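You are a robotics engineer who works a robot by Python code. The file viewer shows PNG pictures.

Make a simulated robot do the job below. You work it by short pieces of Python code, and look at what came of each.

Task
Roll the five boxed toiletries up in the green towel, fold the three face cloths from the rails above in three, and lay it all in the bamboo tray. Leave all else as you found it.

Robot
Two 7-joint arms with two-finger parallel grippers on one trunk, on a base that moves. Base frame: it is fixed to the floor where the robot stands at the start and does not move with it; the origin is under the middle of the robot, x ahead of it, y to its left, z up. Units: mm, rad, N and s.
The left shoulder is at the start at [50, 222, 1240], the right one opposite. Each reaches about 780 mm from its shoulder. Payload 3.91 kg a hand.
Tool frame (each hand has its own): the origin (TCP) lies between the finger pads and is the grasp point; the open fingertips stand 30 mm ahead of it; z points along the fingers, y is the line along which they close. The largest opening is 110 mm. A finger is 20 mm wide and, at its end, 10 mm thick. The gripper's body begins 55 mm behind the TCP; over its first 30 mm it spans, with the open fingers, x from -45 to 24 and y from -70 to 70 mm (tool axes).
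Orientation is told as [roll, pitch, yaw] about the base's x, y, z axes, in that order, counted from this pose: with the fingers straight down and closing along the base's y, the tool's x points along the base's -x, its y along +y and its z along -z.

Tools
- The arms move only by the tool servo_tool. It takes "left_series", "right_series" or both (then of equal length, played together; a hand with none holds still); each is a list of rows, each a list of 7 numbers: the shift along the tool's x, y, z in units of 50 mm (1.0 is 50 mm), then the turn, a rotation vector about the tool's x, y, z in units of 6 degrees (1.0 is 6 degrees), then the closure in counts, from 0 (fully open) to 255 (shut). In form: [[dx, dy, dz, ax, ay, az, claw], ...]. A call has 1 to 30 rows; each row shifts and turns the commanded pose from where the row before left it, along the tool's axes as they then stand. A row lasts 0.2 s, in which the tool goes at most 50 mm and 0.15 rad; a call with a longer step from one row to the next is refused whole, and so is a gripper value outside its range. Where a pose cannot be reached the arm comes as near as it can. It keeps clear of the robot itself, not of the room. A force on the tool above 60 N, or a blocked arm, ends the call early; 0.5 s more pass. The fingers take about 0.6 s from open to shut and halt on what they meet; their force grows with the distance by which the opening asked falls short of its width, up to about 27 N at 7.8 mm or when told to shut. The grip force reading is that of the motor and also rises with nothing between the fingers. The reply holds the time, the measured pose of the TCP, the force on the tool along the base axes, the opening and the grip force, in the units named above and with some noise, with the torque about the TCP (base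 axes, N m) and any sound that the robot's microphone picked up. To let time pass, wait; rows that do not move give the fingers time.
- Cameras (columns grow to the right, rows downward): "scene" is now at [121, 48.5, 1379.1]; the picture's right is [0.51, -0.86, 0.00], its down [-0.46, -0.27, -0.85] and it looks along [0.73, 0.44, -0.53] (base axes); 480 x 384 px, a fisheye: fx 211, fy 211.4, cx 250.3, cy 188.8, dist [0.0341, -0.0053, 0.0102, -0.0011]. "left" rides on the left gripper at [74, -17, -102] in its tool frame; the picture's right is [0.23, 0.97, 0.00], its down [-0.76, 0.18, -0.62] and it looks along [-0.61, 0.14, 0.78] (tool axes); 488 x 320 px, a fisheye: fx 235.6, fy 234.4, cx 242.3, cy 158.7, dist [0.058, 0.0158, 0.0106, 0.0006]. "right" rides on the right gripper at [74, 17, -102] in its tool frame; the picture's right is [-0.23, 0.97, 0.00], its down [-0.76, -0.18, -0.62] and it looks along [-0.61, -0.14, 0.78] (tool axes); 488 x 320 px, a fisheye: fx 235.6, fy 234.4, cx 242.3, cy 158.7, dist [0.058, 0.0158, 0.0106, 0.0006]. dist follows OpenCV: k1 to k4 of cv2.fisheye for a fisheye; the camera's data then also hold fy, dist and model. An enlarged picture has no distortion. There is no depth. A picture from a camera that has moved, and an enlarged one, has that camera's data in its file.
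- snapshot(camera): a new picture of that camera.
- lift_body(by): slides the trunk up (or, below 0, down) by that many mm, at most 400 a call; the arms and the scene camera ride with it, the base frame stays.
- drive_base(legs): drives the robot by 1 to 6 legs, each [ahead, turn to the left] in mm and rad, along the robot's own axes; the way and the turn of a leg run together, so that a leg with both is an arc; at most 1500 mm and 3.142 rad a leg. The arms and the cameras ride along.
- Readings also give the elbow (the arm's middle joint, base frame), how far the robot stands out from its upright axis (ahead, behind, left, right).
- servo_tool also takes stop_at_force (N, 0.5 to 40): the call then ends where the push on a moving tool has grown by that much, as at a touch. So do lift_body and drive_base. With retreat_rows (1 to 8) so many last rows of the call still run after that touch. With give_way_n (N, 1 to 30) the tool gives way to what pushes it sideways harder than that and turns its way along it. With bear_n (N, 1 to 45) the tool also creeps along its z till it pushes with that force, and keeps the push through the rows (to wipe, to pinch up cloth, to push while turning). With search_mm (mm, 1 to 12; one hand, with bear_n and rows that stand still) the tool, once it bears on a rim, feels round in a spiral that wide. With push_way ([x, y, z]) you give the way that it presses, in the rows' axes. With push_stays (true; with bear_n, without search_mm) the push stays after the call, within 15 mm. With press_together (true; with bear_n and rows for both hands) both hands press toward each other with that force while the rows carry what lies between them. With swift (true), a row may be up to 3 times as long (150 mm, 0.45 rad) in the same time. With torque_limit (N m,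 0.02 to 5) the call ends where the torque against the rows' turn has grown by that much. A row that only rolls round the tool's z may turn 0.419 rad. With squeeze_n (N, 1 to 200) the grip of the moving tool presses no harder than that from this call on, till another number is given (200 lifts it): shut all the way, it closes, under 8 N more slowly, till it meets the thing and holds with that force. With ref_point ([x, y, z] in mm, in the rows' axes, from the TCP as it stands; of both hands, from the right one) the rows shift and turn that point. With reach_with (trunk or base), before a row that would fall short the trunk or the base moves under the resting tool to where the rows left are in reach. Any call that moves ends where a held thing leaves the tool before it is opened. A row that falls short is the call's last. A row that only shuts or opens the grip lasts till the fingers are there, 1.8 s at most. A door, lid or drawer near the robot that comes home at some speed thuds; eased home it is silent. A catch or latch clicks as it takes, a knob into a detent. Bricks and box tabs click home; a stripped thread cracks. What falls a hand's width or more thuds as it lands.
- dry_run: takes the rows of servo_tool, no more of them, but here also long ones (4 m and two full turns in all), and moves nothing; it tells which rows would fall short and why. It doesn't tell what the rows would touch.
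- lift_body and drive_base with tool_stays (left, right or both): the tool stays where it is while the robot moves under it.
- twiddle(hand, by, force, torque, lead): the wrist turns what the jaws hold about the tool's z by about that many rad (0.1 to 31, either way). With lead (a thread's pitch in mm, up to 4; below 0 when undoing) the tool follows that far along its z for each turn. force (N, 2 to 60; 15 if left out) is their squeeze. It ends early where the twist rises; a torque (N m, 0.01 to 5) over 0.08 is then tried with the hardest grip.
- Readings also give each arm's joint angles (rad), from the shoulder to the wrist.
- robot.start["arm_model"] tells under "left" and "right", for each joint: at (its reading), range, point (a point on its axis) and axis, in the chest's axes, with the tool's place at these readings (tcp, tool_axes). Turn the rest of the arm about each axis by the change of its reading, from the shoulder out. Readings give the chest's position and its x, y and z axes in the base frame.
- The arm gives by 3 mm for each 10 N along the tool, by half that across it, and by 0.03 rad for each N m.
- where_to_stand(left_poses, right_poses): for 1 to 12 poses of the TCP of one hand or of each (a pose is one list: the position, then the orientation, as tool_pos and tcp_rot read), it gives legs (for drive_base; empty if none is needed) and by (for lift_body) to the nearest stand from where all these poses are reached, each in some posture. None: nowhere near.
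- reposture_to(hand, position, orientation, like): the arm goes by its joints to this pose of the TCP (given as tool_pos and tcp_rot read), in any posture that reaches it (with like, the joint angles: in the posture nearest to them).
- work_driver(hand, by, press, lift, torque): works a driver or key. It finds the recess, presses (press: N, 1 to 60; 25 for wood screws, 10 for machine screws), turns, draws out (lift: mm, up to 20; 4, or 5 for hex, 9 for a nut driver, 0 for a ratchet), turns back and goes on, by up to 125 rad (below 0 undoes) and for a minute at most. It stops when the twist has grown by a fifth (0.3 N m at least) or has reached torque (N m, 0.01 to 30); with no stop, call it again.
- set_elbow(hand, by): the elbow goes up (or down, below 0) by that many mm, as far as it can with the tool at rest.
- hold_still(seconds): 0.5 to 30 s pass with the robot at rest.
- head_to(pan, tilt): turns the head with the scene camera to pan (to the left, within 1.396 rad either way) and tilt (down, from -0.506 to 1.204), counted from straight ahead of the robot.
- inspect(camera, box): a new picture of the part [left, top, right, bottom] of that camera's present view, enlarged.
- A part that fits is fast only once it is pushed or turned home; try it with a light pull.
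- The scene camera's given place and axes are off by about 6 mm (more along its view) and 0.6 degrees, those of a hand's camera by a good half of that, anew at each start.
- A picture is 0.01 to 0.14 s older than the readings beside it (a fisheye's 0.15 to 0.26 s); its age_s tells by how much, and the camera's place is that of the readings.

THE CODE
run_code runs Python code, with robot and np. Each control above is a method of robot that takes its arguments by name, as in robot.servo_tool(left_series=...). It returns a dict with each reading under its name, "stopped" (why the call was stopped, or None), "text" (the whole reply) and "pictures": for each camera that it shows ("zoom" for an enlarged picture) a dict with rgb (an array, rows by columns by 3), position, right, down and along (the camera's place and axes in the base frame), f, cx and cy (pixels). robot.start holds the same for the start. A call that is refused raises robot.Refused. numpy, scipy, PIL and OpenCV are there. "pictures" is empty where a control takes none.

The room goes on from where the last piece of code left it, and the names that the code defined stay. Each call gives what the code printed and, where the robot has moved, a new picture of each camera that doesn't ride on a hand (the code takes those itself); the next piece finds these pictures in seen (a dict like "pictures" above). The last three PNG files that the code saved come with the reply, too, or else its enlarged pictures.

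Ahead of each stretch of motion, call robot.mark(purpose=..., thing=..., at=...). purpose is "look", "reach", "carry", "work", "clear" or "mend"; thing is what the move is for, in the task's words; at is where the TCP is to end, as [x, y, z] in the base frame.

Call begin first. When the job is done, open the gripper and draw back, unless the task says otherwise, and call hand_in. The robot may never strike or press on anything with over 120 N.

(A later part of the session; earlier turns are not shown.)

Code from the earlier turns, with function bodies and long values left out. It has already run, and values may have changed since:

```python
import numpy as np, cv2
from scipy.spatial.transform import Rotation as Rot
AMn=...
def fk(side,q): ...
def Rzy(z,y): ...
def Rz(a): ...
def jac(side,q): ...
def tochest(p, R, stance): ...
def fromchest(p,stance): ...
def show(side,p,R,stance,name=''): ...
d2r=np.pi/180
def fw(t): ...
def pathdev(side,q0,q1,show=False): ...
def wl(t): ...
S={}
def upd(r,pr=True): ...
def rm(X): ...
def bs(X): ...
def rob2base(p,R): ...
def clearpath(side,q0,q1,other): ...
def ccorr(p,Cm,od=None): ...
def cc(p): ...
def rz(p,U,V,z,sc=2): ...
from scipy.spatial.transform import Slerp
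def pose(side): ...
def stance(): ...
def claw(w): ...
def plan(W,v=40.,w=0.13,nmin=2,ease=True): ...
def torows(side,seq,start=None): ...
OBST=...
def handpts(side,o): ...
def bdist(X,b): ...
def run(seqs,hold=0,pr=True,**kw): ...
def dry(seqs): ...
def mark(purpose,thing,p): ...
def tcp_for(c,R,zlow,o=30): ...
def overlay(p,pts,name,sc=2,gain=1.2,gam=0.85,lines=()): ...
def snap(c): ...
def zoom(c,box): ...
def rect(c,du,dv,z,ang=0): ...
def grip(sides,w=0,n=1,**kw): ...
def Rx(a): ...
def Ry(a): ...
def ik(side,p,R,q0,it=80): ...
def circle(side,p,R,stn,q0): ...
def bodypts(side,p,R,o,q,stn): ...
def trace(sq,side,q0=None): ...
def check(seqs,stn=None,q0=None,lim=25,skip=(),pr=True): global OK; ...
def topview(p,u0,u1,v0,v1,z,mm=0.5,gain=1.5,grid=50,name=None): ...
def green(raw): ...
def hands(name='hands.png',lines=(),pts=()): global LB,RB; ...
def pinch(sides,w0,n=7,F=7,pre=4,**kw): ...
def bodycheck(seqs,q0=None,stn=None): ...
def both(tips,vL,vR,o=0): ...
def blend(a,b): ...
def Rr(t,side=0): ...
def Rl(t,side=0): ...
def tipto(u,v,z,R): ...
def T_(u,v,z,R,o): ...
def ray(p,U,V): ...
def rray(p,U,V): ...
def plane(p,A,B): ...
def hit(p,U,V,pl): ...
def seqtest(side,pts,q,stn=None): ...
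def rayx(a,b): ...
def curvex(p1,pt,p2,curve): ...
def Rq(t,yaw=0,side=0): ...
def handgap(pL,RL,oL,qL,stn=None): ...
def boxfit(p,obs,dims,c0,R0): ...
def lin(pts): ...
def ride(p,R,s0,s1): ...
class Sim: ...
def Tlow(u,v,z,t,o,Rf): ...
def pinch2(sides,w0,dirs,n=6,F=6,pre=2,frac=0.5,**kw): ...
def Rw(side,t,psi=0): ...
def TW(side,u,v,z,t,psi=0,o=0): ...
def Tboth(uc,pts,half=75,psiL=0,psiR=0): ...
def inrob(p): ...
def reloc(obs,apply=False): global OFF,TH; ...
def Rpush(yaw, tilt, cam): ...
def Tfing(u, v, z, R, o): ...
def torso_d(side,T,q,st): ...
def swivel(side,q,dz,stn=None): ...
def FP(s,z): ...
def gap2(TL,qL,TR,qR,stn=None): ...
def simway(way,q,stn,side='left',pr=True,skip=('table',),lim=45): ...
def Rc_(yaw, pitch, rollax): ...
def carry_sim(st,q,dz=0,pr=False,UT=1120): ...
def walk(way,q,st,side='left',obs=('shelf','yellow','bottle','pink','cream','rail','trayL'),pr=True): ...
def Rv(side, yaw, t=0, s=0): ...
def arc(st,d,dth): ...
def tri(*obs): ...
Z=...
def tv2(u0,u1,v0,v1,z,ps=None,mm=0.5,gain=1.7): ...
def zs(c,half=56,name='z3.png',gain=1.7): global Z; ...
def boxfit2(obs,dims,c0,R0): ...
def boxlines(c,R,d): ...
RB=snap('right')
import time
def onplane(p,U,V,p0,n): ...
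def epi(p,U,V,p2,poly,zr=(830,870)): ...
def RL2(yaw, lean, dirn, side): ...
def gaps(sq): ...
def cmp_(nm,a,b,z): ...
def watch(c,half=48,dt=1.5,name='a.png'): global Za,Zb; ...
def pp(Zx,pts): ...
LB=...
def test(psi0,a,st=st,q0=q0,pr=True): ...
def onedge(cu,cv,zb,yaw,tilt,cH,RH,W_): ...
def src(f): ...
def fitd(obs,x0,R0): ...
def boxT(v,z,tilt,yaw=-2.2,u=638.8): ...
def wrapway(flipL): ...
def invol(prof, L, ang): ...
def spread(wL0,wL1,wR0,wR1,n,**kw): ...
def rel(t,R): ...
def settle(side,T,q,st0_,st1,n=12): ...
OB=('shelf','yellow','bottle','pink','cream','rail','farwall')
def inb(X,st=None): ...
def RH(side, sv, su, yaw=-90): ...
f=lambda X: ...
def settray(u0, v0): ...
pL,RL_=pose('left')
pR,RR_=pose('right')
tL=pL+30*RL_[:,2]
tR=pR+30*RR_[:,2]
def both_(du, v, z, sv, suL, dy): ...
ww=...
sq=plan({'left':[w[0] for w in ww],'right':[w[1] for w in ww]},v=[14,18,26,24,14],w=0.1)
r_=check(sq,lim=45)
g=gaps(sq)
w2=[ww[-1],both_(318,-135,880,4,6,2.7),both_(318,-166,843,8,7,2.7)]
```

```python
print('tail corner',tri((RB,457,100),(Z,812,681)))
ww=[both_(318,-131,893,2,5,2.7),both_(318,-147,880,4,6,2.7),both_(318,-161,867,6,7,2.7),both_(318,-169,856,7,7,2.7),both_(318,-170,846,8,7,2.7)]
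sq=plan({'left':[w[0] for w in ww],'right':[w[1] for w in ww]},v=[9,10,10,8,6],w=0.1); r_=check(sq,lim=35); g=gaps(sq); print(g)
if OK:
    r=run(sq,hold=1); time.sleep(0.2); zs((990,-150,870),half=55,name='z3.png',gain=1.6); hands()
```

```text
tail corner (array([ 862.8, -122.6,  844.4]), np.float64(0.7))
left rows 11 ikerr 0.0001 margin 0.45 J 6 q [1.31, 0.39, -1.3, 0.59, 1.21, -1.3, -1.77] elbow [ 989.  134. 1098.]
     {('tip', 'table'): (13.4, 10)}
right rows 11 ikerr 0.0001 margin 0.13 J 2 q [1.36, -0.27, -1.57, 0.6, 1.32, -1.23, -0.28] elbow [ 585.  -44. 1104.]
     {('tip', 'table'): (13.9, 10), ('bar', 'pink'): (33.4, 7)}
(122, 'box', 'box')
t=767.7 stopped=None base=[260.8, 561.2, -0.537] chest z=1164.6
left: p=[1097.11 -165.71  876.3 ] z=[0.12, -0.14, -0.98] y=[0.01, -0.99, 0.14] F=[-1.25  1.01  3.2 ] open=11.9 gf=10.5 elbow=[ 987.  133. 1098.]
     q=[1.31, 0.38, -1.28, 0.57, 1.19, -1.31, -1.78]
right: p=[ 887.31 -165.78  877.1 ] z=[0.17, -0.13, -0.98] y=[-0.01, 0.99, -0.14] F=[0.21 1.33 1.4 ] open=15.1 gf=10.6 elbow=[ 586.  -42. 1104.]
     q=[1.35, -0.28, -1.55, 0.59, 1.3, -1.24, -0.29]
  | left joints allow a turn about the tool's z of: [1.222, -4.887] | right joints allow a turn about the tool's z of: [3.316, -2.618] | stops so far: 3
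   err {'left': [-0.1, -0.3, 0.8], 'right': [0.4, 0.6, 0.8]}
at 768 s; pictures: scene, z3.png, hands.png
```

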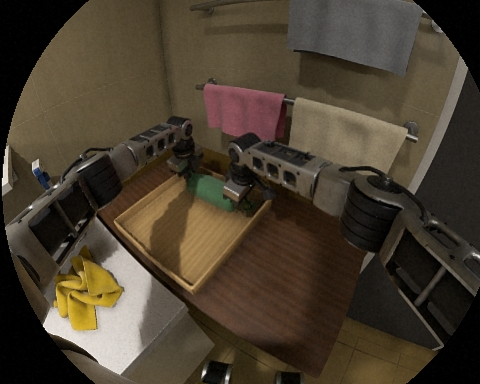

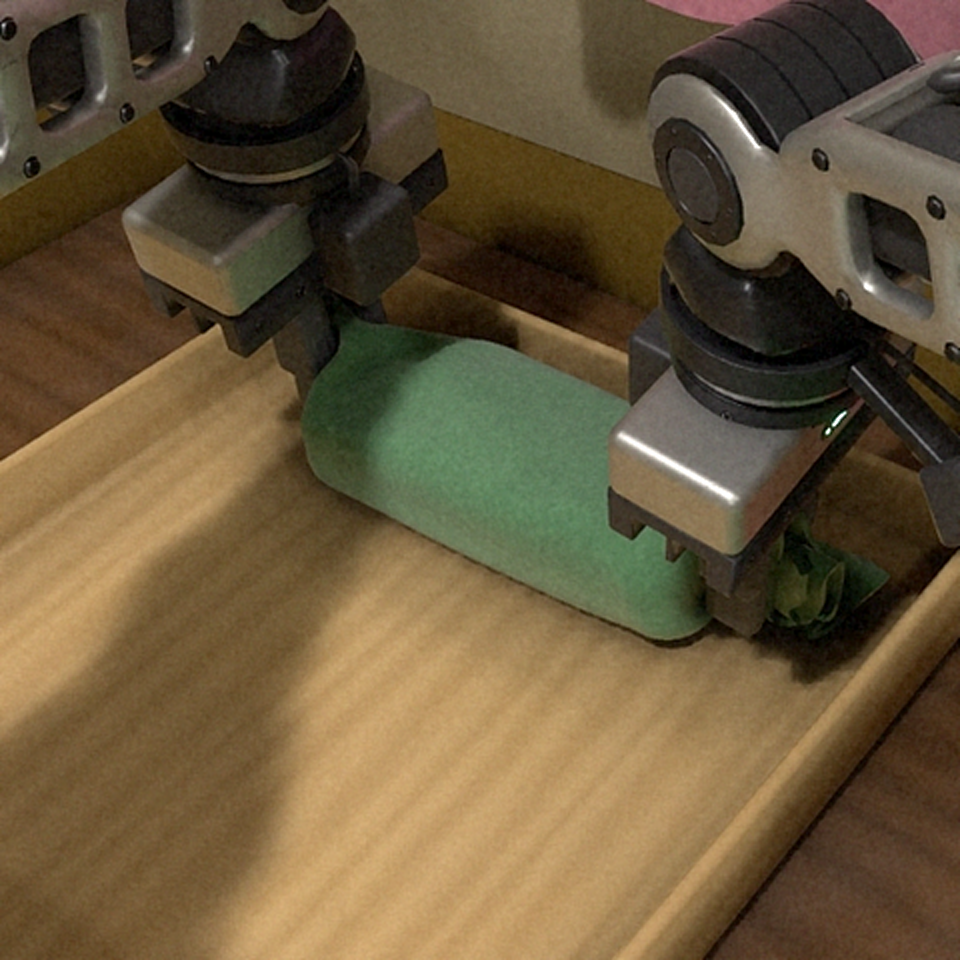

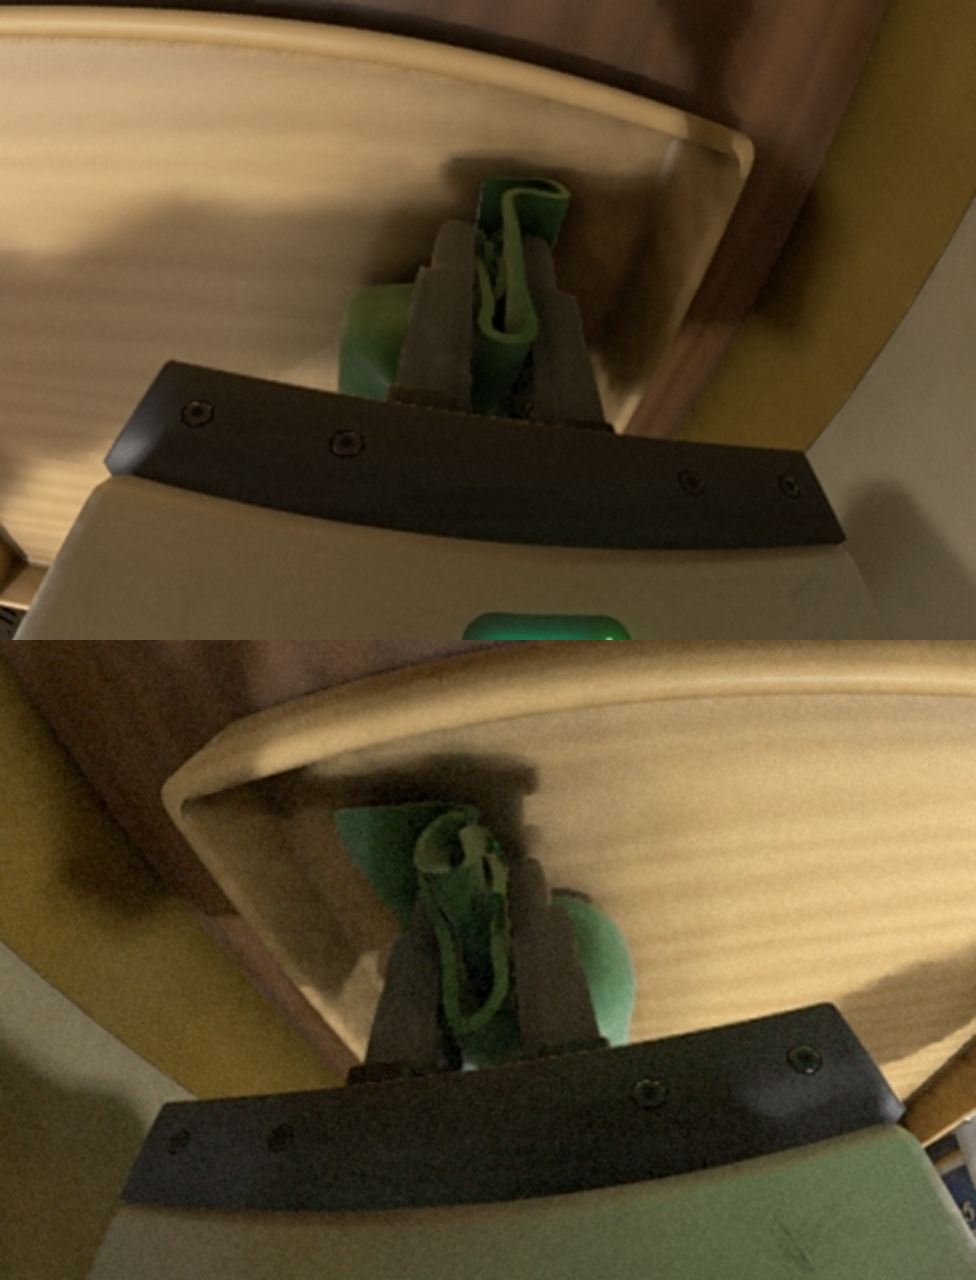

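```python
Zr=zoom('right',[130,50,330,215]); overlay(Zr,[],'a.png',gain=2.2)
Zl=zoom('left',[160,60,350,220]); overlay(Zl,[],'b.png',gain=2.4)
print('corner',tri((RB,335,172),(Z,890,577)))
print('floor? tray inner corner',tri((RB,182,168),(Z,958,551)) )
```

```text
corner (array([ 862.6, -213.8,  834. ]), np.float64(0.7))
floor? tray inner corner (array([ 781.7, -102.5,  984.9]), np.float64(5.2))
at 768 s; pictures: a.png, b.png
```

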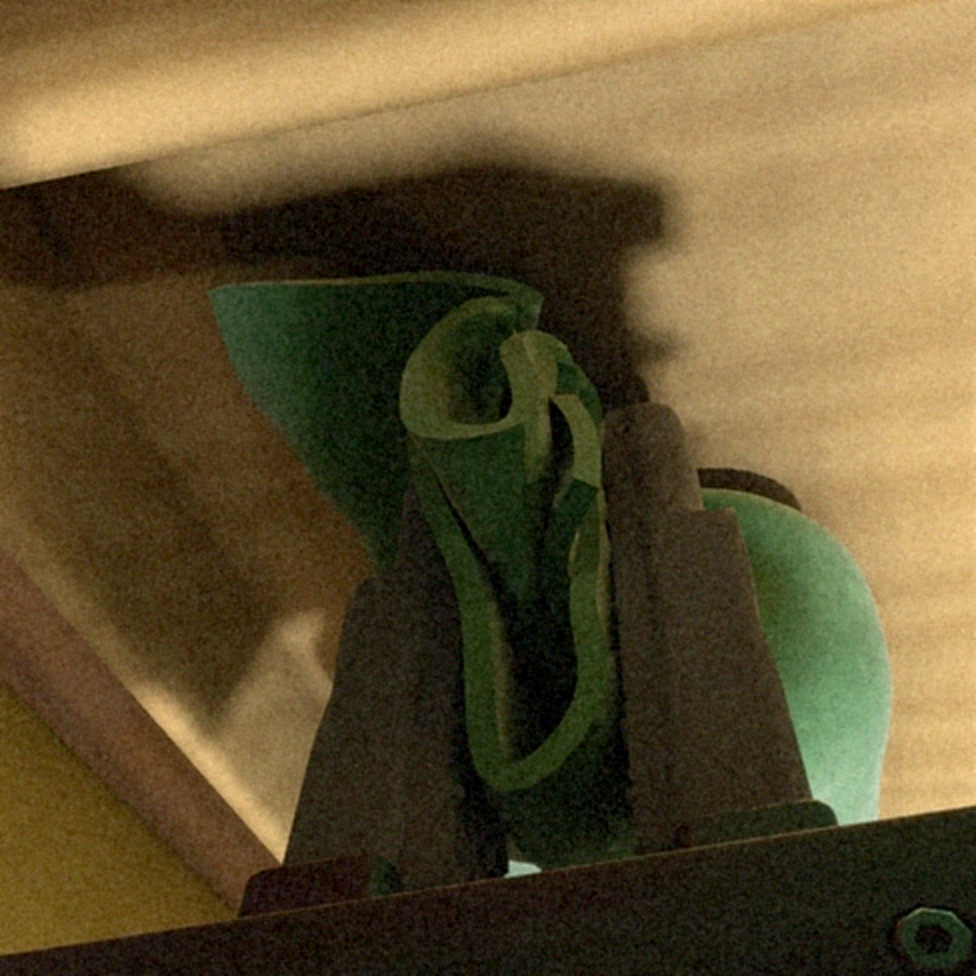

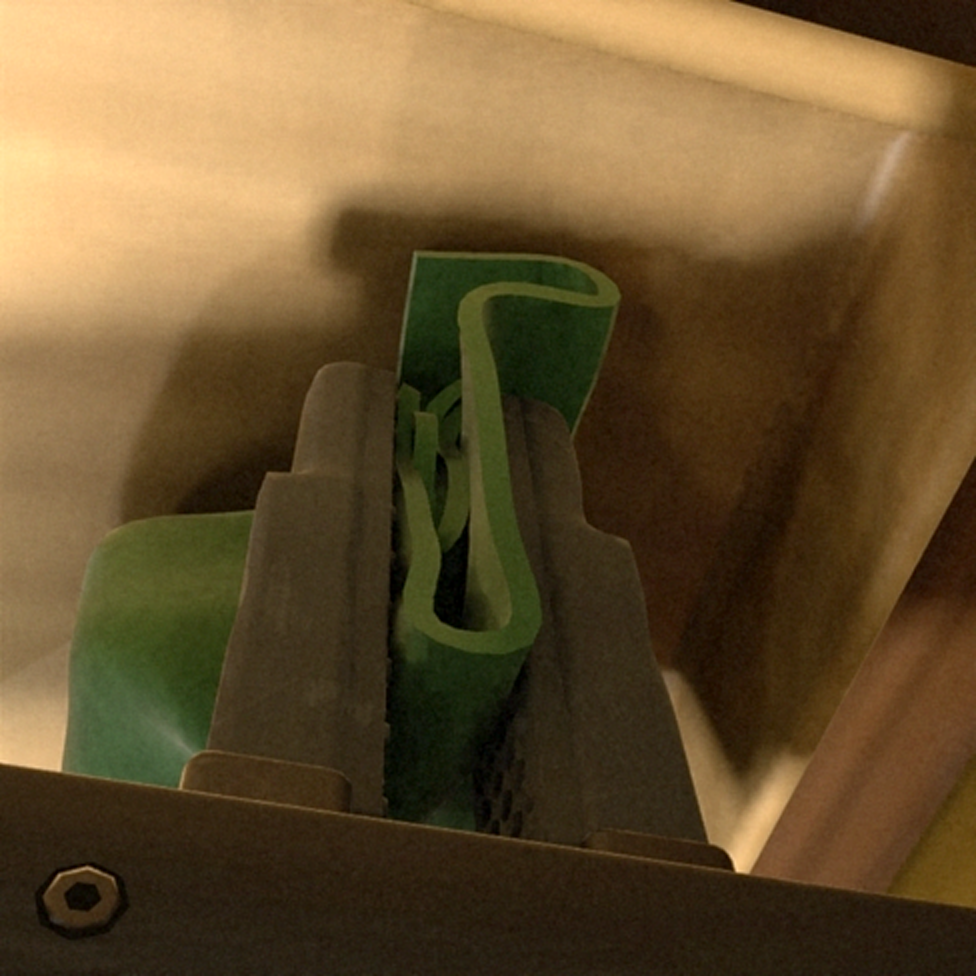

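```python
pL,RL_=pose('left'); pR,RR_=pose('right')
def rel2(p,R,su):
    zu=-R[:,2]; y=np.array([0,1,0.]); x=np.array([su,0,0.])
    return [(p+[0,0,-2]+x*1,R,0),(p+[0,0,-2]+x*2,R,28),(p+[0,1,-1]+x*2,R,44),(p+[0,3,1]+x*2,R,62),(p+[0,6,4]+x*2,R,80),(p+[0,8,7]+x*2,R,90),(p+y*9+zu*16+x*2,R,94),(p+y*10+zu*32+x*2,R,96),(p+y*12+zu*50+x*2,R,96),(p+y*15+zu*60+x*2,R,96)]
sq={'left':rel2(pL,RL_,1),'right':rel2(pR,RR_,-1)}; check(sq,lim=25)
if OK:
    mark('clear','green towel roll',sq['left'][-1][0]); r=run(sq,hold=1); time.sleep(0.3); zs((990,-150,870),half=55,name='z3.png',gain=1.6); hands()
```

```text
left rows 10 ikerr 0.0001 margin 0.52 J 4 q [1.36, 0.56, -1.27, 0.92, 1.21, -1.46, -1.63] elbow [1024.  168. 1116.]
     {('tip', 'table'): (10.2, 2), ('tip', 'trayR'): (9.4, 5), ('fing', 'trayR'): (16.6, 4)}
right rows 10 ikerr 0.0001 margin 0.13 J 2 q [1.45, -0.14, -1.52, 0.93, 1.31, -1.36, -0.1] elbow [ 557.  -72. 1130.]
     {('tip', 'table'): (10.7, 2), ('fing', 'trayR'): (16.8, 4), ('tip', 'trayR'): (9.4, 5)}
t=770.5 stopped=None base=[260.8, 561.2, -0.537] chest z=1164.3
left: p=[1092.04 -141.97  934.9 ] z=[0.12, -0.14, -0.98] y=[0.01, -0.99, 0.14] F=[-0.52  0.13 -2.  ] open=97.2 gf=0.0 elbow=[1025.  169. 1119.]
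     q=[1.38, 0.57, -1.31, 0.93, 1.23, -1.45, -1.62]
right: p=[ 874.48 -143.27  935.  ] z=[0.17, -0.14, -0.98] y=[-0.01, 0.99, -0.14] F=[-0.13  0.34 -1.9 ] open=94.5 gf=0.0 elbow=[ 557.  -74. 1135.]
     q=[1.47, -0.14, -1.56, 0.93, 1.35, -1.34, -0.09]
  | left joints allow a turn about the tool's z of: [1.396, -4.712] | right joints allow a turn about the tool's z of: [3.142, -2.793] | stops so far: 3
   err {'left': [0.2, 0.6, -0.4], 'right': [-0.4, -0.5, -0.6]}
at 770 s; pictures: scene, z3.png, hands.png
```

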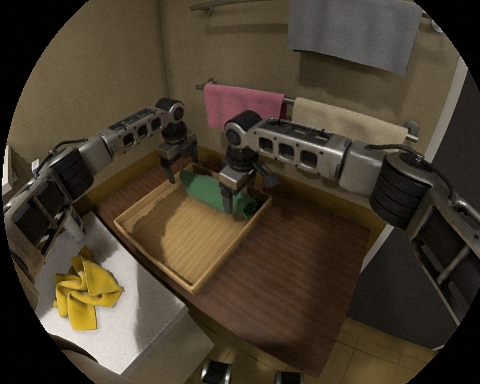

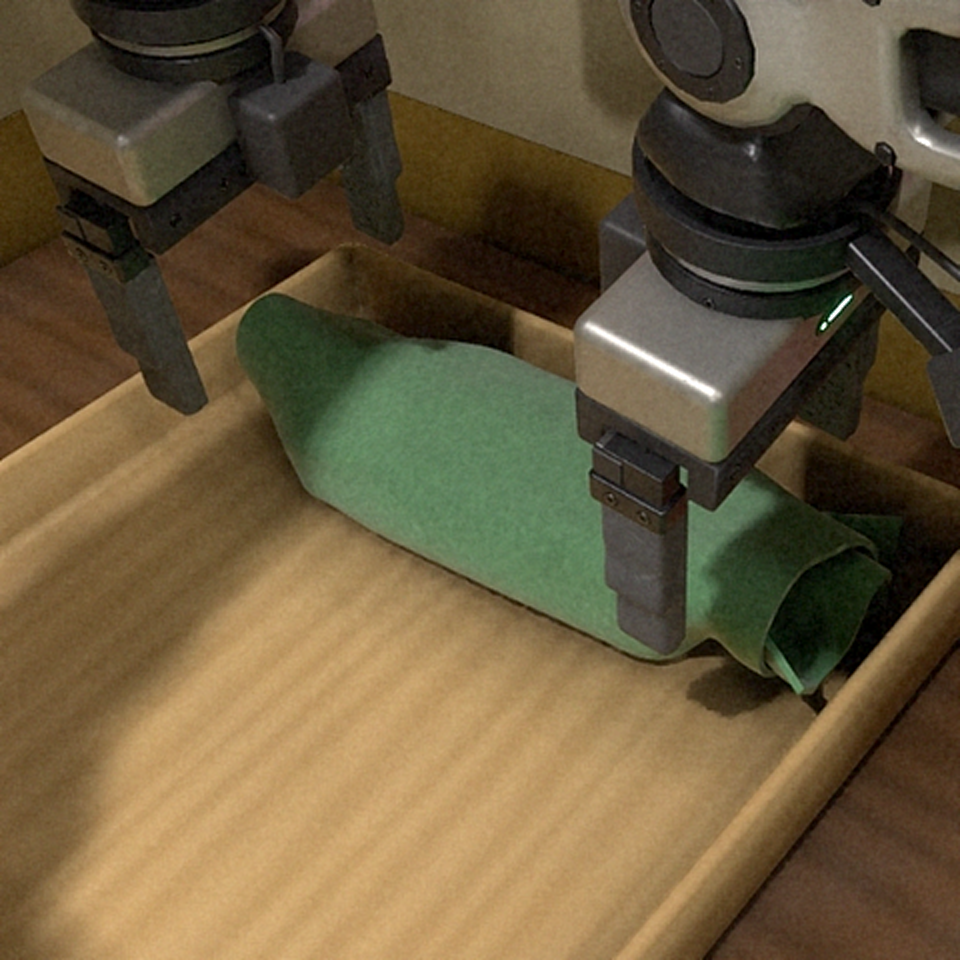

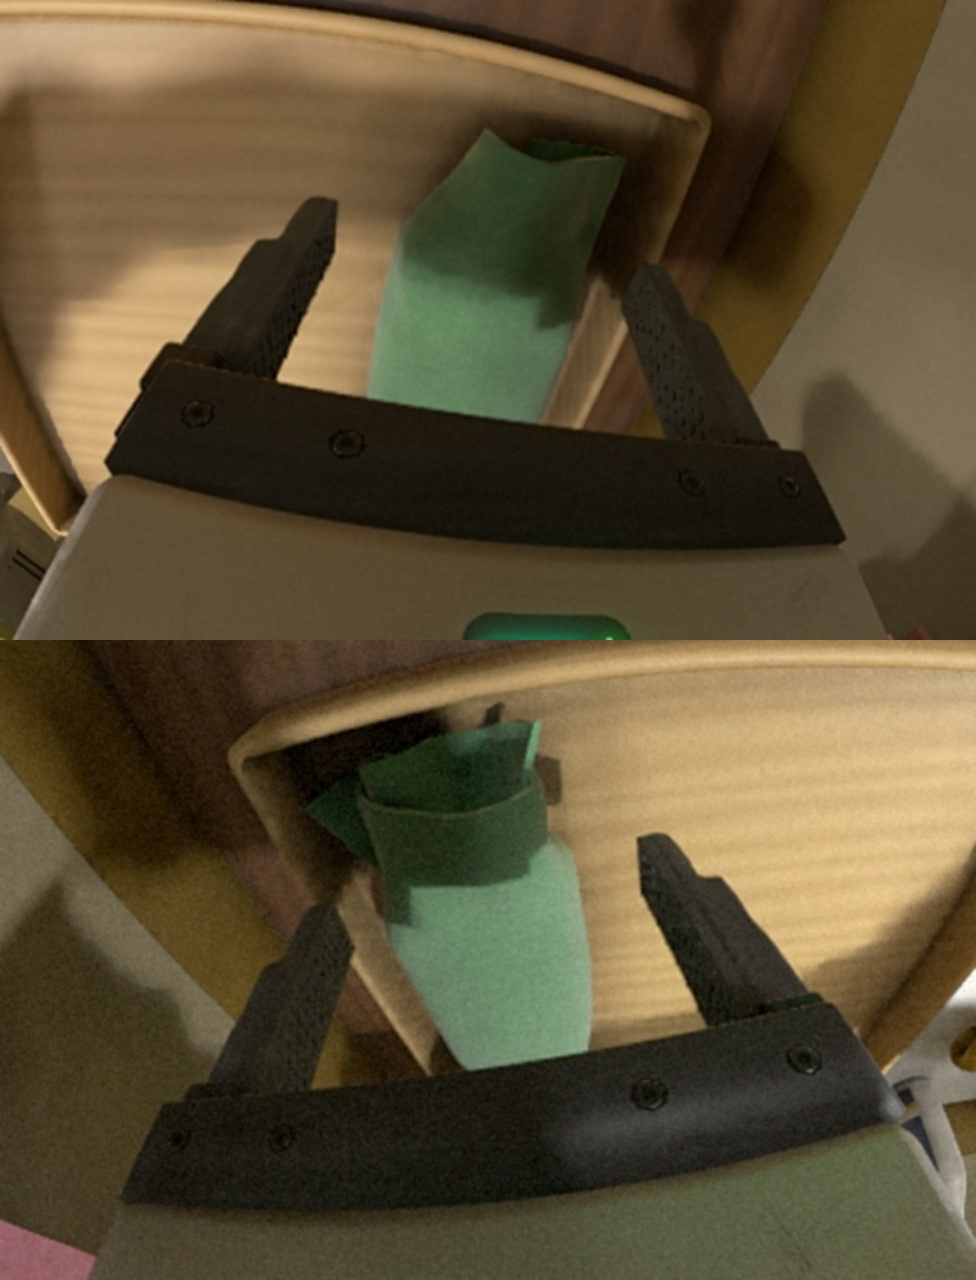

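```python
Z26=Z
print('roll near',[rz(Z,U,V,842)[:2].round().tolist() for U,V in [(305,488),(420,556),(550,618),(660,658)]],'far',[rz(LB,U,V,860)[:2].round().tolist() for U,V in [(624,158),(580,300),(540,420)]],[rz(RB,U,V,860)[:2].round().tolist() for U,V in [(358,150),(385,280),(468,428)]])
print('tray corners',rz(LB,712,118,870).round(1),rz(RB,227,115,870).round(1),rz(LB,55,537,870).round(1))
RAIL=np.array([-253.,1149.]); RAIL2=np.array([-252.,1381.5])
def railpt(rail,a,off,t,o):
    z=np.array([-np.sin(t*d2r),-np.cos(t*d2r)]); n=np.array([-np.cos(t*d2r),np.sin(t*d2r)]); p=rail+a*z+off*n
    return (p[0],p[1],t,o)
def pickway(rail,t=70): return [railpt(rail,-50,0,t,44),railpt(rail,43,-10,t,44),railpt(rail,8,0,t,30),railpt(rail,-60,0,t,0),(rail[0]+110,rail[1]+5,t,0)]
def layway(v0): return [(v0+30,1010,55,0),(v0+15,975,50,0),(v0-70,920,45,0),(v0-45,885,40,0),(v0-20,853,35,0),(v0+10,900,35,20)]
def simboth(Wl,q,st,obs=('shelf','yellow','bottle','counter','farwall','wall'),pr=True):
    res={'mg':(9,),'e':0,'torso':999,'gap':999,'obs':(999,)}; q=dict(q)
    for k in range(len(Wl['left'])-1):
        n=max(len(lin([Wl[s][k],Wl[s][k+1]])) for s in q)
        for t in np.linspace(0,1,n+1)[1:]:
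            TT={}
            for s in q:
                a,b=Wl[s][k],Wl[s][k+1]; T=(a[0]+(b[0]-a[0])*t,Slerp([0,1],Rot.from_matrix([a[1],b[1]]))(t).as_matrix(),b[2]); TT[s]=T
                q[s],e=ik(s,*tochest(T[0],T[1],st),q[s]); lo,hi=AMn[s]['rng'].T; m=np.minimum(q[s]-lo,hi-q[s])
                res['e']=max(res['e'],round(e,3)); res['mg']=min(res['mg'],(round(m.min(),2),s[0],int(m.argmin())+1,k)); res['torso']=min(res['torso'],round(torso_d(s,T,q[s],st)))
                for nme,X,r_ in bodypts(s,*T,q[s],st):
                    if nme in('tip','fing'): continue
                    for o in obs: res['obs']=min(res['obs'],(round(bdist(X,OBST[o])-r_),o,s[0],nme,k))
            res['gap']=min(res['gap'],gap2(TT['left'],q['left'],TT['right'],q['right'],st)[0])
    if pr: print('   ',res)
    return q,res
stN=stance(); qN={s:np.array(S[s+'_joint angles']) for s in('left','right')}
def cat(*Ws): return {s:sum([w[s] for w in Ws],[]) for s in('left','right')}
cur={s:[pose(s)+(96,)] for s in('left','right')}
for t in(60,70,80):
  for uc,half in((966,75),(960,65)):
    print('pink',t,uc,half); qP,_=simboth(cat(cur,Tboth(uc,[(-120,1020,25,44),(-150,1130,55,44)]+pickway(RAIL,t),half)),qN,stN)
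```

```text
roll near [[1078.0, -122.0], [1013.0, -119.0], [951.0, -120.0], [906.0, -127.0]] far [[1128.0, -206.0], [1058.0, -209.0], [979.0, -214.0]] [[858.0, -197.0], [929.0, -213.0], [1086.0, -209.0]]
tray corners [1156.6 -233.3  870. ] [ 826.2 -237.4  870. ] [816.9 110.9 870. ]
pink 60 966 75
    {'mg': (np.float64(0.01), 'r', 2, 3), 'e': np.float64(0.031), 'torso': 99, 'gap': 58, 'obs': (-58, 'shelf', 'l', 'elbow', 6)}
pink 60 960 65
    {'mg': (np.float64(0.01), 'r', 2, 1), 'e': np.float64(0.103), 'torso': 99, 'gap': 38, 'obs': (-58, 'shelf', 'l', 'elbow', 6)}
pink 70 966 75
    {'mg': (np.float64(0.01), 'r', 2, 6), 'e': np.float64(0.036), 'torso': 99, 'gap': 58, 'obs': (-55, 'shelf', 'l', 'fore', 6)}
pink 70 960 65
    {'mg': (np.float64(0.01), 'r', 2, 1), 'e': np.float64(0.07), 'torso': 99, 'gap': 38, 'obs': (-54, 'shelf', 'l', 'fore', 6)}
pink 80 966 75
    {'mg': (np.float64(0.01), 'r', 2, 6), 'e': np.float64(0.062), 'torso': 99, 'gap': 58, 'obs': (-52, 'shelf', 'l', 'elbow', 1)}
pink 80 960 65
    {'mg': (np.float64(0.01), 'r', 2, 1), 'e': np.float64(0.091), 'torso': 99, 'gap': 38, 'obs': (-51, 'shelf', 'l', 'elbow', 1)}
at 770 s; pictures: none, as the robot has not moved
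```

```python
def family(side,T,q,st,n=14,step=0.12):
    # self-motion family of the arm for pose T
    out=[]; p,R=tochest(T[0],T[1],st); q,e=ik(side,p,R,q)
    if e>2e-3: return out
    lo,hi=AMn[side]['rng'].T
    for sg in(1,-1):
        qq=q.copy(); pv=None
        for i in range(n):
            if sg==1 or i>0: out.append(qq.copy())
            for _ in range(3):
                nv=np.linalg.svd(jac(side,qq)[3])[2][-1]
                if pv is None: nv=nv*sg*np.sign(fk(side,qq+nv*1e-3)[2][3][2]-fk(side,qq)[2][3][2])
                elif nv@pv<0: nv=-nv
                pv=nv; qq=qq+nv*step/3
                pp,RR,P,J=jac(side,qq); qq=qq+np.linalg.pinv(J)@np.r_[(p-pp)/300,Rot.from_matrix(R@RR.T).as_rotvec()]
            if np.minimum(qq-lo,hi-qq).min()<0.09: break
    return out
def obsd(side,T,q,st,obs=('shelf','yellow','bottle','counter','farwall')):
    return min((round(bdist(X,OBST[o])-r_),o,n) for n,X,r_ in bodypts(side,*T,q,st) if n not in('tip','fing') for o in obs)
for st in [stN,(567,303,-1.16,1240),(560,277,-1.3,1240),(560,277,-1.3,1164),(560,277,-1.3,1080),(567,303,-1.16,1080)]:
  for psi in(0,15,30):
    o=[]
    for pt in (railpt(RAIL,43,-10,70,44),(-150,1140,70,0)):
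        T=TW('left',1041,pt[0],pt[1],pt[2],psi,pt[3]); F=family('left',T,qP['left'],st)
        if F:
            ds=[(obsd('left',T,q,st)[0],fromchest(fk('left',q)[2][3],st).round().tolist()) for q in F]
            lo_=[d for d in ds if d[1][2]<1160]; hi_=[d for d in ds if d[1][2]>=1160]
            o.append((max(lo_) if lo_ else None,max(hi_) if hi_ else None))
        else: o.append(None)
    print(np.round(st,2),psi,TW('left',0,0,0,70,psi)[1][:,2].round(2),o)
```

```text
[ 566.88  303.05   -1.16 1164.3 ] 0 [ 0.   -0.94 -0.34] [((90, [966.0, 143.0, 1037.0]), (34, [1034.0, 200.0, 1253.0])), ((56, [1022.0, 251.0, 1003.0]), (-5, [1081.0, 342.0, 1232.0]))]
[ 566.88  303.05   -1.16 1164.3 ] 15 [ 0.26 -0.91 -0.33] [((86, [971.0, 148.0, 1035.0]), (38, [1028.0, 190.0, 1253.0])), ((57, [1025.0, 249.0, 1008.0]), (-6, [1080.0, 321.0, 1231.0]))]
[ 566.88  303.05   -1.16 1164.3 ] 30 [ 0.5  -0.81 -0.3 ] [((101, [854.0, 100.0, 1009.0]), (57, [1004.0, 160.0, 1257.0])), ((63, [1018.0, 227.0, 1014.0]), (9, [1069.0, 279.0, 1246.0]))]
[ 567.    303.     -1.16 1240.  ] 0 [ 0.   -0.94 -0.34] [((98, [929.0, 147.0, 1066.0]), (55, [1045.0, 195.0, 1278.0])), ((38, [988.0, 271.0, 1029.0]), (29, [1087.0, 336.0, 1272.0]))]
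[ 567.    303.     -1.16 1240.  ] 15 [ 0.26 -0.91 -0.33] [((113, [882.0, 135.0, 1049.0]), (62, [1035.0, 181.0, 1282.0])), ((64, [958.0, 254.0, 1011.0]), (29, [1085.0, 313.0, 1273.0]))]
[ 567.    303.     -1.16 1240.  ] 30 [ 0.5  -0.81 -0.3 ] [((131, [840.0, 123.0, 1048.0]), (81, [1009.0, 149.0, 1288.0])), ((70, [961.0, 246.0, 1017.0]), (43, [1075.0, 267.0, 1282.0]))]
[ 560.   277.    -1.3 1240. ] 0 [ 0.   -0.94 -0.34] [((92, [959.0, 144.0, 1043.0]), (45, [1069.0, 196.0, 1270.0])), ((-60, [1064.0, 334.0, 1139.0]), (4, [1081.0, 341.0, 1241.0]))]
[ 560.   277.    -1.3 1240. ] 15 [ 0.26 -0.91 -0.33] [((92, [957.0, 149.0, 1038.0]), (53, [1063.0, 177.0, 1272.0])), ((13, [1020.0, 288.0, 1053.0]), (7, [1084.0, 318.0, 1246.0]))]
[ 560.   277.    -1.3 1240. ] 30 [ 0.5  -0.81 -0.3 ] [((97, [864.0, 109.0, 1015.0]), (74, [1043.0, 140.0, 1278.0])), ((66, [985.0, 245.0, 1021.0]), (19, [1085.0, 268.0, 1256.0]))]
[ 560.   277.    -1.3 1164. ] 0 [ 0.   -0.94 -0.34] [((78, [1010.0, 145.0, 1027.0]), (17, [1064.0, 202.0, 1236.0])), ((17, [1061.0, 289.0, 1045.0]), (-63, [1081.0, 340.0, 1174.0]))]
[ 560.   277.    -1.3 1164. ] 15 [ 0.26 -0.91 -0.33] [((80, [1004.0, 139.0, 1024.0]), (22, [1059.0, 186.0, 1233.0])), ((56, [1035.0, 242.0, 1003.0]), (-53, [1083.0, 319.0, 1184.0]))]
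[ 560.   277.    -1.3 1164. ] 30 [ 0.5  -0.81 -0.3 ] [((91, [996.0, 121.0, 1031.0]), (45, [1041.0, 151.0, 1241.0])), ((57, [1036.0, 218.0, 1014.0]), (-33, [1083.0, 275.0, 1204.0]))]
[ 560.   277.    -1.3 1080. ] 0 [ 0.   -0.94 -0.34] [((77, [1046.0, 149.0, 1028.0]), (-1, [1061.0, 202.0, 1163.0])), ((52, [1071.0, 245.0, 999.0]), None)]
[ 560.   277.    -1.3 1080. ] 15 [ 0.26 -0.91 -0.33] [((83, [1038.0, 135.0, 1026.0]), (13, [1055.0, 188.0, 1167.0])), ((53, [1068.0, 226.0, 1000.0]), None)]
[ 560.   277.    -1.3 1080. ] 30 [ 0.5  -0.81 -0.3 ] [((94, [1022.0, 111.0, 1029.0]), (42, [1030.0, 160.0, 1198.0])), ((58, [1065.0, 201.0, 1016.0]), None)]
[ 567.    303.     -1.16 1080.  ] 0 [ 0.   -0.94 -0.34] [((84, [1011.0, 150.0, 1033.0]), (-2, [1039.0, 203.0, 1162.0])), ((53, [1066.0, 256.0, 1008.0]), (-61, [1073.0, 341.0, 1176.0]))]
[ 567.    303.     -1.16 1080.  ] 15 [ 0.26 -0.91 -0.33] [((83, [1010.0, 148.0, 1037.0]), (14, [1013.0, 197.0, 1211.0])), ((57, [1057.0, 235.0, 1004.0]), (-54, [1070.0, 324.0, 1183.0]))]
[ 567.    303.     -1.16 1080.  ] 30 [ 0.5  -0.81 -0.3 ] [((93, [992.0, 129.0, 1042.0]), (45, [990.0, 170.0, 1215.0])), ((69, [1051.0, 214.0, 1019.0]), (-35, [1057.0, 289.0, 1202.0]))]
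at 770 s; pictures: none, as the robot has not moved
```

```python
def evalC(st,uct,psiL,psiR,q0,pr=True):
    out=[]
    q={s:ik(s,*tochest(*Tboth(uct,[(-60,1060,60,0)],72,psiL,psiR)[s][0][:2],st),q0[s],it=200)[0] for s in q0}
    start=Tboth(uct,[(-60,1060,60,0)],72,psiL,psiR)
    for nm,Wl in [('lay1',Tboth(uct,layway(-43)+[(-100,1060,60,0)],72,psiL,psiR)),
                  ('cream',Tboth(691,pickway(RAIL),72,psiL,psiR)),
                  ('lay2',Tboth(uct,layway(31)+[(-60,1100,60,0)],72,psiL,psiR)),
                  ('grey',Tboth(715,pickway(RAIL2,75),72,psiL,psiR)),
                  ('lay3',Tboth(uct,[(p[0],p[1]+(15 if i==4 else 0),p[2]-12,0) for i,p in enumerate(layway(98))],72,psiL,psiR))]:
        W=cat(start,Wl); q,res=simboth(W,q,st,pr=False); start={s:[W[s][-1]] for s in W}
        out.append((nm,res['mg'],res['e'],res['torso'],res['obs'][0]))
    if pr:
        print(np.round(st,2),uct,psiL,psiR)
        for o in out: print('     ',o[0],[float(o[1][0]),*o[1][1:]],float(o[2]),o[3:])
    return out
qseed={'left':np.array([1.2,0.4,-1.2,1.5,0.6,-1.2,-0.8]),'right':np.array([1.3,0.3,-1.5,1.6,0.6,-1.2,0.2])}
for st in[(520,460,-1.25,1164),(545,450,-1.2,1164),(540,430,-1.25,1200)]:
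    evalC(st,715,0,10,qP)
```

```text
[ 520.    460.     -1.25 1164.  ] 715 0 10
      lay1 [0.23, 'r', 6, 0] 0.0 (99, 34)
      cream [0.39, 'l', 2, 1] 0.0 (99, 43)
      lay2 [0.1, 'l', 4, 0] 0.0 (81, 17)
      grey [0.01, 'l', 2, 1] 2.213 (99, 13)
      lay3 [0.01, 'l', 2, 0] 2.968 (46, 48)
[ 545.   450.    -1.2 1164. ] 715 0 10
      lay1 [0.18, 'r', 6, 0] 0.0 (99, 35)
      cream [0.29, 'l', 2, 1] 0.0 (99, 35)
      lay2 [0.1, 'l', 4, 0] 0.0 (63, 13)
      grey [0.01, 'l', 2, 1] 3.485 (99, 4)
      lay3 [0.01, 'l', 2, 0] 1.964 (28, 35)
[ 540.    430.     -1.25 1200.  ] 715 0 10
      lay1 [0.18, 'r', 6, 0] 0.0 (99, 18)
      cream [0.44, 'r', 6, 0] 0.0 (99, 21)
      lay2 [0.01, 'l', 4, 0] 0.001 (46, -1)
      grey [0.35, 'l', 2, 1] 0.0 (99, -10)
      lay3 [0.01, 'l', 4, 0] 0.261 (11, -42)
at 770 s; pictures: none, as the robot has not moved
```

```python
def layway(v0,t=(50,45,42,38,32),zf=851): return [(v0+30,1010,t[0],0),(v0+15,972,t[1],0),(v0-70,915,t[2],0),(v0-45,882,t[3],0),(v0-20,zf,t[4],0),(v0+5,900,t[4],20)]
def evalC(st,uct,vs,psiL,psiR,q0,pr=True,half=72):
    out=[]; start=Tboth(uct,[(-110,1060,60,0)],half,psiL,psiR)
    q={s:ik(s,*tochest(*start[s][0][:2],st),q0[s],it=200)[0] for s in q0}
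    for nm,Wl in [('lay1',Tboth(uct,layway(vs[0])+[(-120,1060,60,0)],half,psiL,psiR)),
                  ('cream',Tboth(691,pickway(RAIL),half,psiL,psiR)),
                  ('lay2',Tboth(uct,layway(vs[1])+[(-100,1100,60,0)],half,psiL,psiR)),
                  ('grey',Tboth(715,pickway(RAIL2,78),half,psiL,psiR)),
                  ('lay3',Tboth(uct,[(-80,1150,60,0)]+layway(vs[2],(40,35,32,25,18),865),half,psiL,psiR))]:
        W=cat(start,Wl); q,res=simboth(W,q,st,pr=False,obs=('shelf','yellow','bottle','counter')); start={s:[W[s][-1]] for s in W}
        out.append((nm,res['mg'],res['e'],res['torso'],res['obs']))
    if pr:
        print(np.round(st,2),uct,vs,psiL,psiR)
        for o in out: print('     ',o[0],[float(o[1][0]),*o[1][1:]],float(o[2]),o[3:])
    return out
for st,uct in[((530,420,-1.28,1235),700),((530,420,-1.28,1200),700),((520,400,-1.30,1235),690),((520,440,-1.28,1235),700)]:
    evalC(st,uct,(-95,-21,50),0,8,qP)
```

```text
[ 530.    420.     -1.28 1235.  ] 700 (-95, -21, 50) 0 8
      lay1 [0.37, 'r', 6, 0] 0.0 (99, (16, 'shelf', 'l', 'elbow', 0))
      cream [0.39, 'r', 6, 4] 0.0 (99, (17, 'shelf', 'l', 'elbow', 4))
      lay2 [0.14, 'r', 6, 0] 0.0 (97, (1, 'shelf', 'l', 'elbow', 0))
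      grey [0.34, 'r', 6, 0] 0.0 (99, (1, 'shelf', 'l', 'elbow', 0))
      lay3 [0.01, 'l', 4, 1] 0.0 (55, (-23, 'shelf', 'l', 'elbow', 1))
[ 530.    420.     -1.28 1200.  ] 700 (-95, -21, 50) 0 8
      lay1 [0.33, 'r', 6, 0] 0.0 (99, (26, 'shelf', 'l', 'elbow', 0))
      cream [0.37, 'r', 6, 4] 0.0 (99, (23, 'shelf', 'l', 'elbow', 4))
      lay2 [0.1, 'r', 6, 0] 0.0 (97, (11, 'shelf', 'l', 'elbow', 6))
      grey [0.32, 'r', 6, 0] 0.0 (99, (6, 'shelf', 'l', 'elbow', 0))
      lay3 [0.01, 'l', 4, 1] 0.032 (55, (-12, 'shelf', 'l', 'elbow', 1))
[ 520.   400.    -1.3 1235. ] 690 (-95, -21, 50) 0 8
      lay1 [0.33, 'r', 6, 0] 0.0 (99, (16, 'shelf', 'l', 'elbow', 0))
      cream [0.34, 'r', 6, 4] 0.0 (99, (14, 'shelf', 'l', 'elbow', 4))
      lay2 [0.1, 'r', 6, 0] 0.0 (78, (-1, 'shelf', 'l', 'elbow', 0))
      grey [0.31, 'r', 6, 0] 0.0 (99, (2, 'shelf', 'l', 'elbow', 0))
      lay3 [0.01, 'l', 4, 1] 0.136 (35, (-25, 'shelf', 'l', 'elbow', 1))
[ 520.    440.     -1.28 1235.  ] 700 (-95, -21, 50) 0 8
      lay1 [0.43, 'r', 6, 0] 0.0 (99, (22, 'shelf', 'l', 'elbow', 0))
      cream [0.45, 'r', 6, 4] 0.0 (99, (28, 'shelf', 'l', 'elbow', 4))
      lay2 [0.21, 'r', 6, 0] 0.0 (99, (3, 'shelf', 'l', 'elbow', 0))
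      grey [0.4, 'r', 6, 0] 0.0 (99, (12, 'shelf', 'l', 'elbow', 0))
      lay3 [0.09, 'l', 4, 1] 0.0 (77, (-22, 'shelf', 'l', 'elbow', 1))
at 770 s; pictures: none, as the robot has not moved
```

```python
for st,uct in[((490,445,-1.25,1235),695),((490,445,-1.33,1235),695),((490,460,-1.25,1235),695),((470,440,-1.22,1235),690),((495,450,-1.28,1200),695)]:
    evalC(st,uct,(-95,-21,50),0,5,qP)
```

```text
[ 490.    445.     -1.25 1235.  ] 695 (-95, -21, 50) 0 5
      lay1 [0.37, 'r', 6, 0] 0.0 (99, (39, 'shelf', 'l', 'elbow', 0))
      cream [0.39, 'r', 6, 4] 0.0 (99, (47, 'shelf', 'l', 'elbow', 4))
      lay2 [0.16, 'r', 6, 0] 0.0 (99, (14, 'shelf', 'l', 'elbow', 0))
      grey [0.34, 'r', 6, 0] 0.0 (99, (33, 'shelf', 'l', 'elbow', 0))
      lay3 [0.1, 'r', 6, 1] 0.0 (93, (-13, 'shelf', 'l', 'elbow', 1))
[ 490.    445.     -1.33 1235.  ] 695 (-95, -21, 50) 0 5
      lay1 [0.41, 'r', 6, 0] 0.0 (99, (28, 'shelf', 'l', 'elbow', 0))
      cream [0.44, 'r', 6, 4] 0.0 (99, (37, 'shelf', 'l', 'elbow', 4))
      lay2 [0.2, 'r', 6, 0] 0.0 (99, (2, 'shelf', 'l', 'elbow', 0))
      grey [0.31, 'r', 2, 1] 0.0 (99, (24, 'shelf', 'l', 'elbow', 0))
      lay3 [0.08, 'l', 4, 1] 0.0 (89, (-22, 'shelf', 'l', 'elbow', 1))
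[ 490.    460.     -1.25 1235.  ] 695 (-95, -21, 50) 0 5
      lay1 [0.41, 'r', 6, 0] 0.0 (99, (44, 'shelf', 'l', 'elbow', 0))
      cream [0.43, 'r', 6, 4] 0.0 (99, (52, 'shelf', 'l', 'elbow', 4))
      lay2 [0.19, 'r', 6, 0] 0.0 (99, (17, 'shelf', 'l', 'elbow', 0))
      grey [0.3, 'l', 4, 1] 0.024 (99, (38, 'shelf', 'l', 'elbow', 0))
      lay3 [0.1, 'r', 6, 1] 0.0 (99, (-10, 'shelf', 'l', 'elbow', 1))
[ 470.    440.     -1.22 1235.  ] 690 (-95, -21, 50) 0 5
      lay1 [0.35, 'r', 6, 0] 0.0 (99, (52, 'shelf', 'l', 'elbow', 0))
      cream [0.37, 'r', 6, 4] 0.0 (99, (59, 'shelf', 'l', 'elbow', 4))
      lay2 [0.14, 'r', 6, 0] 0.0 (99, (26, 'shelf', 'l', 'elbow', 0))
      grey [0.31, 'r', 6, 0] 0.0 (99, (47, 'shelf', 'l', 'elbow', 0))
      lay3 [0.1, 'r', 6, 1] 0.0 (94, (0, 'shelf', 'l', 'elbow', 1))
[ 495.    450.     -1.28 1200.  ] 695 (-95, -21, 50) 0 5
      lay1 [0.35, 'r', 6, 0] 0.0 (99, (41, 'shelf', 'l', 'elbow', 0))
      cream [0.4, 'r', 6, 4] 0.0 (99, (45, 'shelf', 'l', 'elbow', 4))
      lay2 [0.13, 'r', 6, 0] 0.0 (99, (19, 'shelf', 'l', 'elbow', 0))
      grey [0.27, 'l', 4, 1] 0.0 (99, (32, 'shelf', 'l', 'elbow', 0))
      lay3 [0.1, 'r', 6, 1] 0.0 (95, (-14, 'shelf', 'l', 'elbow', 1))
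at 770 s; pictures: none, as the robot has not moved
```

```python
TR0=pose('right')+(96,); TL0=pose('left')+(96,)
for yaw in(0,-180):
    Rt=RH('right',0,0,yaw); print('yaw',yaw)
    qe=walk([TR0,T_(850,-100,905,RH('right',3,5,(yaw-90)/2),60),T_(829,-70,890,Rt,34),T_(829,-70,851,Rt,26),T_(537,-118,851,Rt,0),T_(537,-118,900,Rt,26),TW('right',700,-150,1030,35,8,44),TW('right',894,-200,1168,70,15,44),TW('right',894,*railpt(RAIL,43,-10,70,44)[:3],15,44),TW('right',894,-165,1150,70,15,0)],qN['right'],stN,'right',obs=('pink','cream','rail','grey'))
for dz in(0,-50,-90):
    q=swivel('left',qN['left'],dz,stN) if dz else qN['left']; print('dz',dz,q.round(2))
    walk([TL0,TW('left',1075,-175,1000,30,8,70),TW('left',1050,-195,1110,55,8,44),TW('left',1038,-206,1166,70,8,44),TW('left',1038,*railpt(RAIL,43,-10,70,44)[:3],8,44),TW('left',1038,-165,1150,70,8,0)],q,stN,'left',obs=OB)
```

```text
yaw 0
   [ 850. -100.  905.] m 0.28 J 2 e 0.0 [1.48, -0.08, -1.59, 1.12, 1.44, -1.44, -0.73] [ 543.  -84. 1139.] {'pink': (55, 'bar'), 'cream': (58, 'bar')}
   [829. -70. 890.] m 0.32 J 2 e 0.0 [1.47, -0.08, -1.62, 1.19, 1.5, -1.49, -1.45] [ 542.  -84. 1134.] {'cream': (68, 'cam')}
   [829. -70. 851.] m 0.31 J 2 e 0.0 [1.41, -0.09, -1.67, 1.15, 1.45, -1.43, -1.47] [ 544.  -79. 1114.] {}
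   [ 537. -118.  851.] m 0.42 J 2 e 0.0 [1.45, 0.92, -1.76, 2.05, 1.37, -1.36, -1.56] [ 256. -101. 1136.] {'cream': (40, 'cam')}
   [ 537. -118.  900.] m 0.42 J 4 e 0.0 [1.54, 0.94, -1.7, 2.1, 1.48, -1.45, -1.57] [ 251.  -99. 1156.] {'cream': (39, 'cam')}
   [ 700. -150. 1030.] m 0.3 J 6 e 0.0 [1.69, 0.42, -1.54, 2.01, 1.08, -1.71, 0.34] [ 400. -128. 1197.] {'cream': (43, 'cam')}
   [ 894. -200. 1168.] m 0.25 J 2 e 0.0 [1.89, -0.15, -1.68, 1.31, 0.68, -1.55, 0.15] [ 555.  -60. 1253.] {'cream': (34, 'tip'), 'rail': (37, 'tip'), 'pink': (30, 'tip')}
   [ 894. -290. 1125.] m 0.27 J 2 e 0.0 [1.77, -0.12, -1.76, 1.08, 0.6, -1.29, 0.1] [ 550.  -74. 1219.] {'pink': (-18, 'tip'), 'rail': (-8, 'tip'), 'cream': (35, 'cam'), 'grey': (48, 'bar')}
   [ 894. -165. 1150.] m 0.21 J 2 e 0.0 [1.87, -0.19, -1.69, 1.39, 0.67, -1.63, 0.23] [ 564.  -55. 1247.] {'pink': (-13, 'fing'), 'rail': (-7, 'fing'), 'cream': (52, 'fing'), 'grey': (54, 'bar')}
yaw -180
   [ 850. -100.  905.] m 0.27 J 2 e 0.0 [1.44, -0.08, -1.52, 1.12, 1.37, -1.48, 0.83] [ 542.  -82. 1127.] {'pink': (53, 'bar'), 'cream': (61, 'bar')}
   [829. -70. 890.] m 0.32 J 2 e 0.0 [1.39, -0.08, -1.5, 1.19, 1.37, -1.58, 1.68] [ 541.  -81. 1112.] {}
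   [829. -70. 851.] m 0.31 J 2 e 0.0 [1.32, -0.09, -1.55, 1.15, 1.33, -1.51, 1.66] [ 541.  -75. 1093.] {}
   [ 537. -118.  851.] m 0.42 J 2 e 0.0 [1.28, 0.93, -1.56, 2.05, 1.31, -1.46, 1.55] [ 252.  -94. 1109.] {}
   [ 537. -118.  900.] m 0.42 J 4 e 0.0 [1.37, 0.94, -1.5, 2.1, 1.43, -1.55, 1.56] [ 249.  -96. 1128.] {}
   [ 700. -150. 1030.] m 0.27 J 6 e 0.0 [1.76, 0.42, -1.61, 2.01, 1.13, -1.65, 0.37] [ 399. -126. 1216.] {'cream': (59, 'tip')}
   [ 894. -200. 1168.] m 0.24 J 2 e 0.0 [1.93, -0.16, -1.73, 1.31, 0.74, -1.52, 0.19] [ 555.  -56. 1264.] {'cream': (34, 'tip'), 'rail': (37, 'tip'), 'pink': (30, 'tip')}
   [ 894. -290. 1125.] m 0.26 J 2 e 0.0 [1.81, -0.13, -1.82, 1.08, 0.66, -1.27, 0.13] [ 551.  -71. 1228.] {'pink': (-18, 'tip'), 'rail': (-8, 'tip'), 'cream': (35, 'cam'), 'grey': (48, 'bar')}
   [ 894. -165. 1150.] m 0.21 J 2 e 0.0 [1.92, -0.19, -1.74, 1.39, 0.73, -1.6, 0.27] [ 564.  -50. 1260.] {'pink': (-13, 'fing'), 'rail': (-7, 'fing'), 'cream': (52, 'fing'), 'grey': (54, 'bar')}
dz 0 [ 1.38  0.57 -1.31  0.93  1.23 -1.45 -1.62]
   [1075. -175. 1000.] m 0.6 J 6 e 0.0 [1.4, 0.76, -1.2, 1.33, 1.18, -1.28, -1.41] [1057.  217. 1133.] {'pink': (21, 'tip'), 'shelf': (-14, 'elbow')}
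   [1050. -195. 1110.] m 0.79 J 6 e 0.0 [1.4, 0.88, -1.09, 1.61, 1.05, -1.04, -1.19] [1071.  250. 1138.] {'pink': (22, 'tip'), 'rail': (29, 'tip'), 'shelf': (-46, 'elbow'), 'bottle': (58, 'elbow')}
   [1038. -206. 1166.] m 0.82 J 4 e 0.0 [1.36, 0.9, -1.03, 1.7, 0.89, -0.87, -1.04] [1074.  258. 1133.] {'pink': (20, 'tip'), 'rail': (27, 'tip'), 'shelf': (-47, 'elbow'), 'bottle': (55, 'elbow')}
   [1038. -290. 1125.] m 0.9 J 4 e 0.0 [1.36, 0.65, -1.09, 1.33, 0.82, -0.72, -1.12] [1041.  191. 1121.] {'pink': (-17, 'fing'), 'rail': (-8, 'tip'), 'shelf': (-33, 'elbow'), 'bottle': (60, 'elbow')}
   [1038. -165. 1150.] m 0.65 J 4 e 0.0 [1.29, 1.05, -1.0, 1.87, 0.87, -0.85, -0.97] [1083.  301. 1129.] {'pink': (-12, 'fing'), 'rail': (-5, 'fing'), 'shelf': (-43, 'fore'), 'bottle': (50, 'elbow')}
dz -50 [ 1.16  0.46 -0.75  0.93  0.79 -1.64 -1.74]
   [1075. -175. 1000.] m 0.38 J 6 e 0.0 [1.1, 0.57, -0.61, 1.33, 0.82, -1.54, -1.58] [1024.  192. 1062.] {'pink': (21, 'tip'), 'shelf': (43, 'upper')}
   [1050. -195. 1110.] m 0.51 J 6 e 0.0 [1.04, 0.61, -0.47, 1.61, 0.78, -1.34, -1.44] [1031.  209. 1054.] {'pink': (22, 'tip'), 'rail': (29, 'tip'), 'shelf': (40, 'upper')}
   [1038. -206. 1166.] m 0.72 J 6 e 0.0 [1.0, 0.6, -0.4, 1.7, 0.71, -1.17, -1.38] [1026.  210. 1044.] {'pink': (20, 'tip'), 'rail': (27, 'tip'), 'shelf': (42, 'upper')}
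   [1038. -290. 1125.] m 0.81 J 2 e 0.0 [1.08, 0.41, -0.5, 1.33, 0.62, -0.95, -1.47] [ 993.  161. 1049.] {'pink': (-17, 'fing'), 'rail': (-8, 'tip'), 'shelf': (51, 'upper')}
   [1038. -165. 1150.] m 0.65 J 4 e 0.0 [0.87, 0.7, -0.33, 1.87, 0.75, -1.17, -1.33] [1038.  250. 1029.] {'pink': (-12, 'fing'), 'rail': (-5, 'fing'), 'shelf': (41, 'fore')}
dz -90 [ 1.03  0.11  0.07  0.93 -0.04 -1.78 -2.1 ]
   [1075. -175. 1000.] m 0.21 J 6 e 0.0 [0.97, 0.05, 0.16, 1.33, 0.05, -1.78, -2.08] [ 910.  120. 1013.] {'pink': (21, 'tip')}
   [1050. -195. 1110.] m 0.24 J 6 e 0.0 [0.97, -0.04, 0.25, 1.61, 0.15, -1.66, -2.04] [ 887.  110. 1011.] {'pink': (22, 'tip'), 'rail': (29, 'tip')}
   [1038. -206. 1166.] m 0.3 J 2 e 0.0 [0.96, -0.1, 0.29, 1.7, 0.22, -1.5, -2.04] [ 871.  105. 1010.] {'pink': (20, 'tip'), 'rail': (27, 'tip')}
   [1038. -290. 1125.] m 0.27 J 2 e 0.0 [1.01, -0.13, 0.26, 1.33, 0.18, -1.18, -2.06] [ 865.   95. 1024.] {'pink': (-17, 'fing'), 'rail': (-8, 'tip')}
   [1038. -165. 1150.] m 0.28 J 2 e 0.0 [0.86, -0.09, 0.32, 1.87, 0.27, -1.59, -2.05] [868. 121. 985.] {'pink': (-12, 'fing'), 'rail': (-5, 'fing'), 'yellow': (67, 'elbow')}
at 770 s; pictures: none, as the robot has not moved
```

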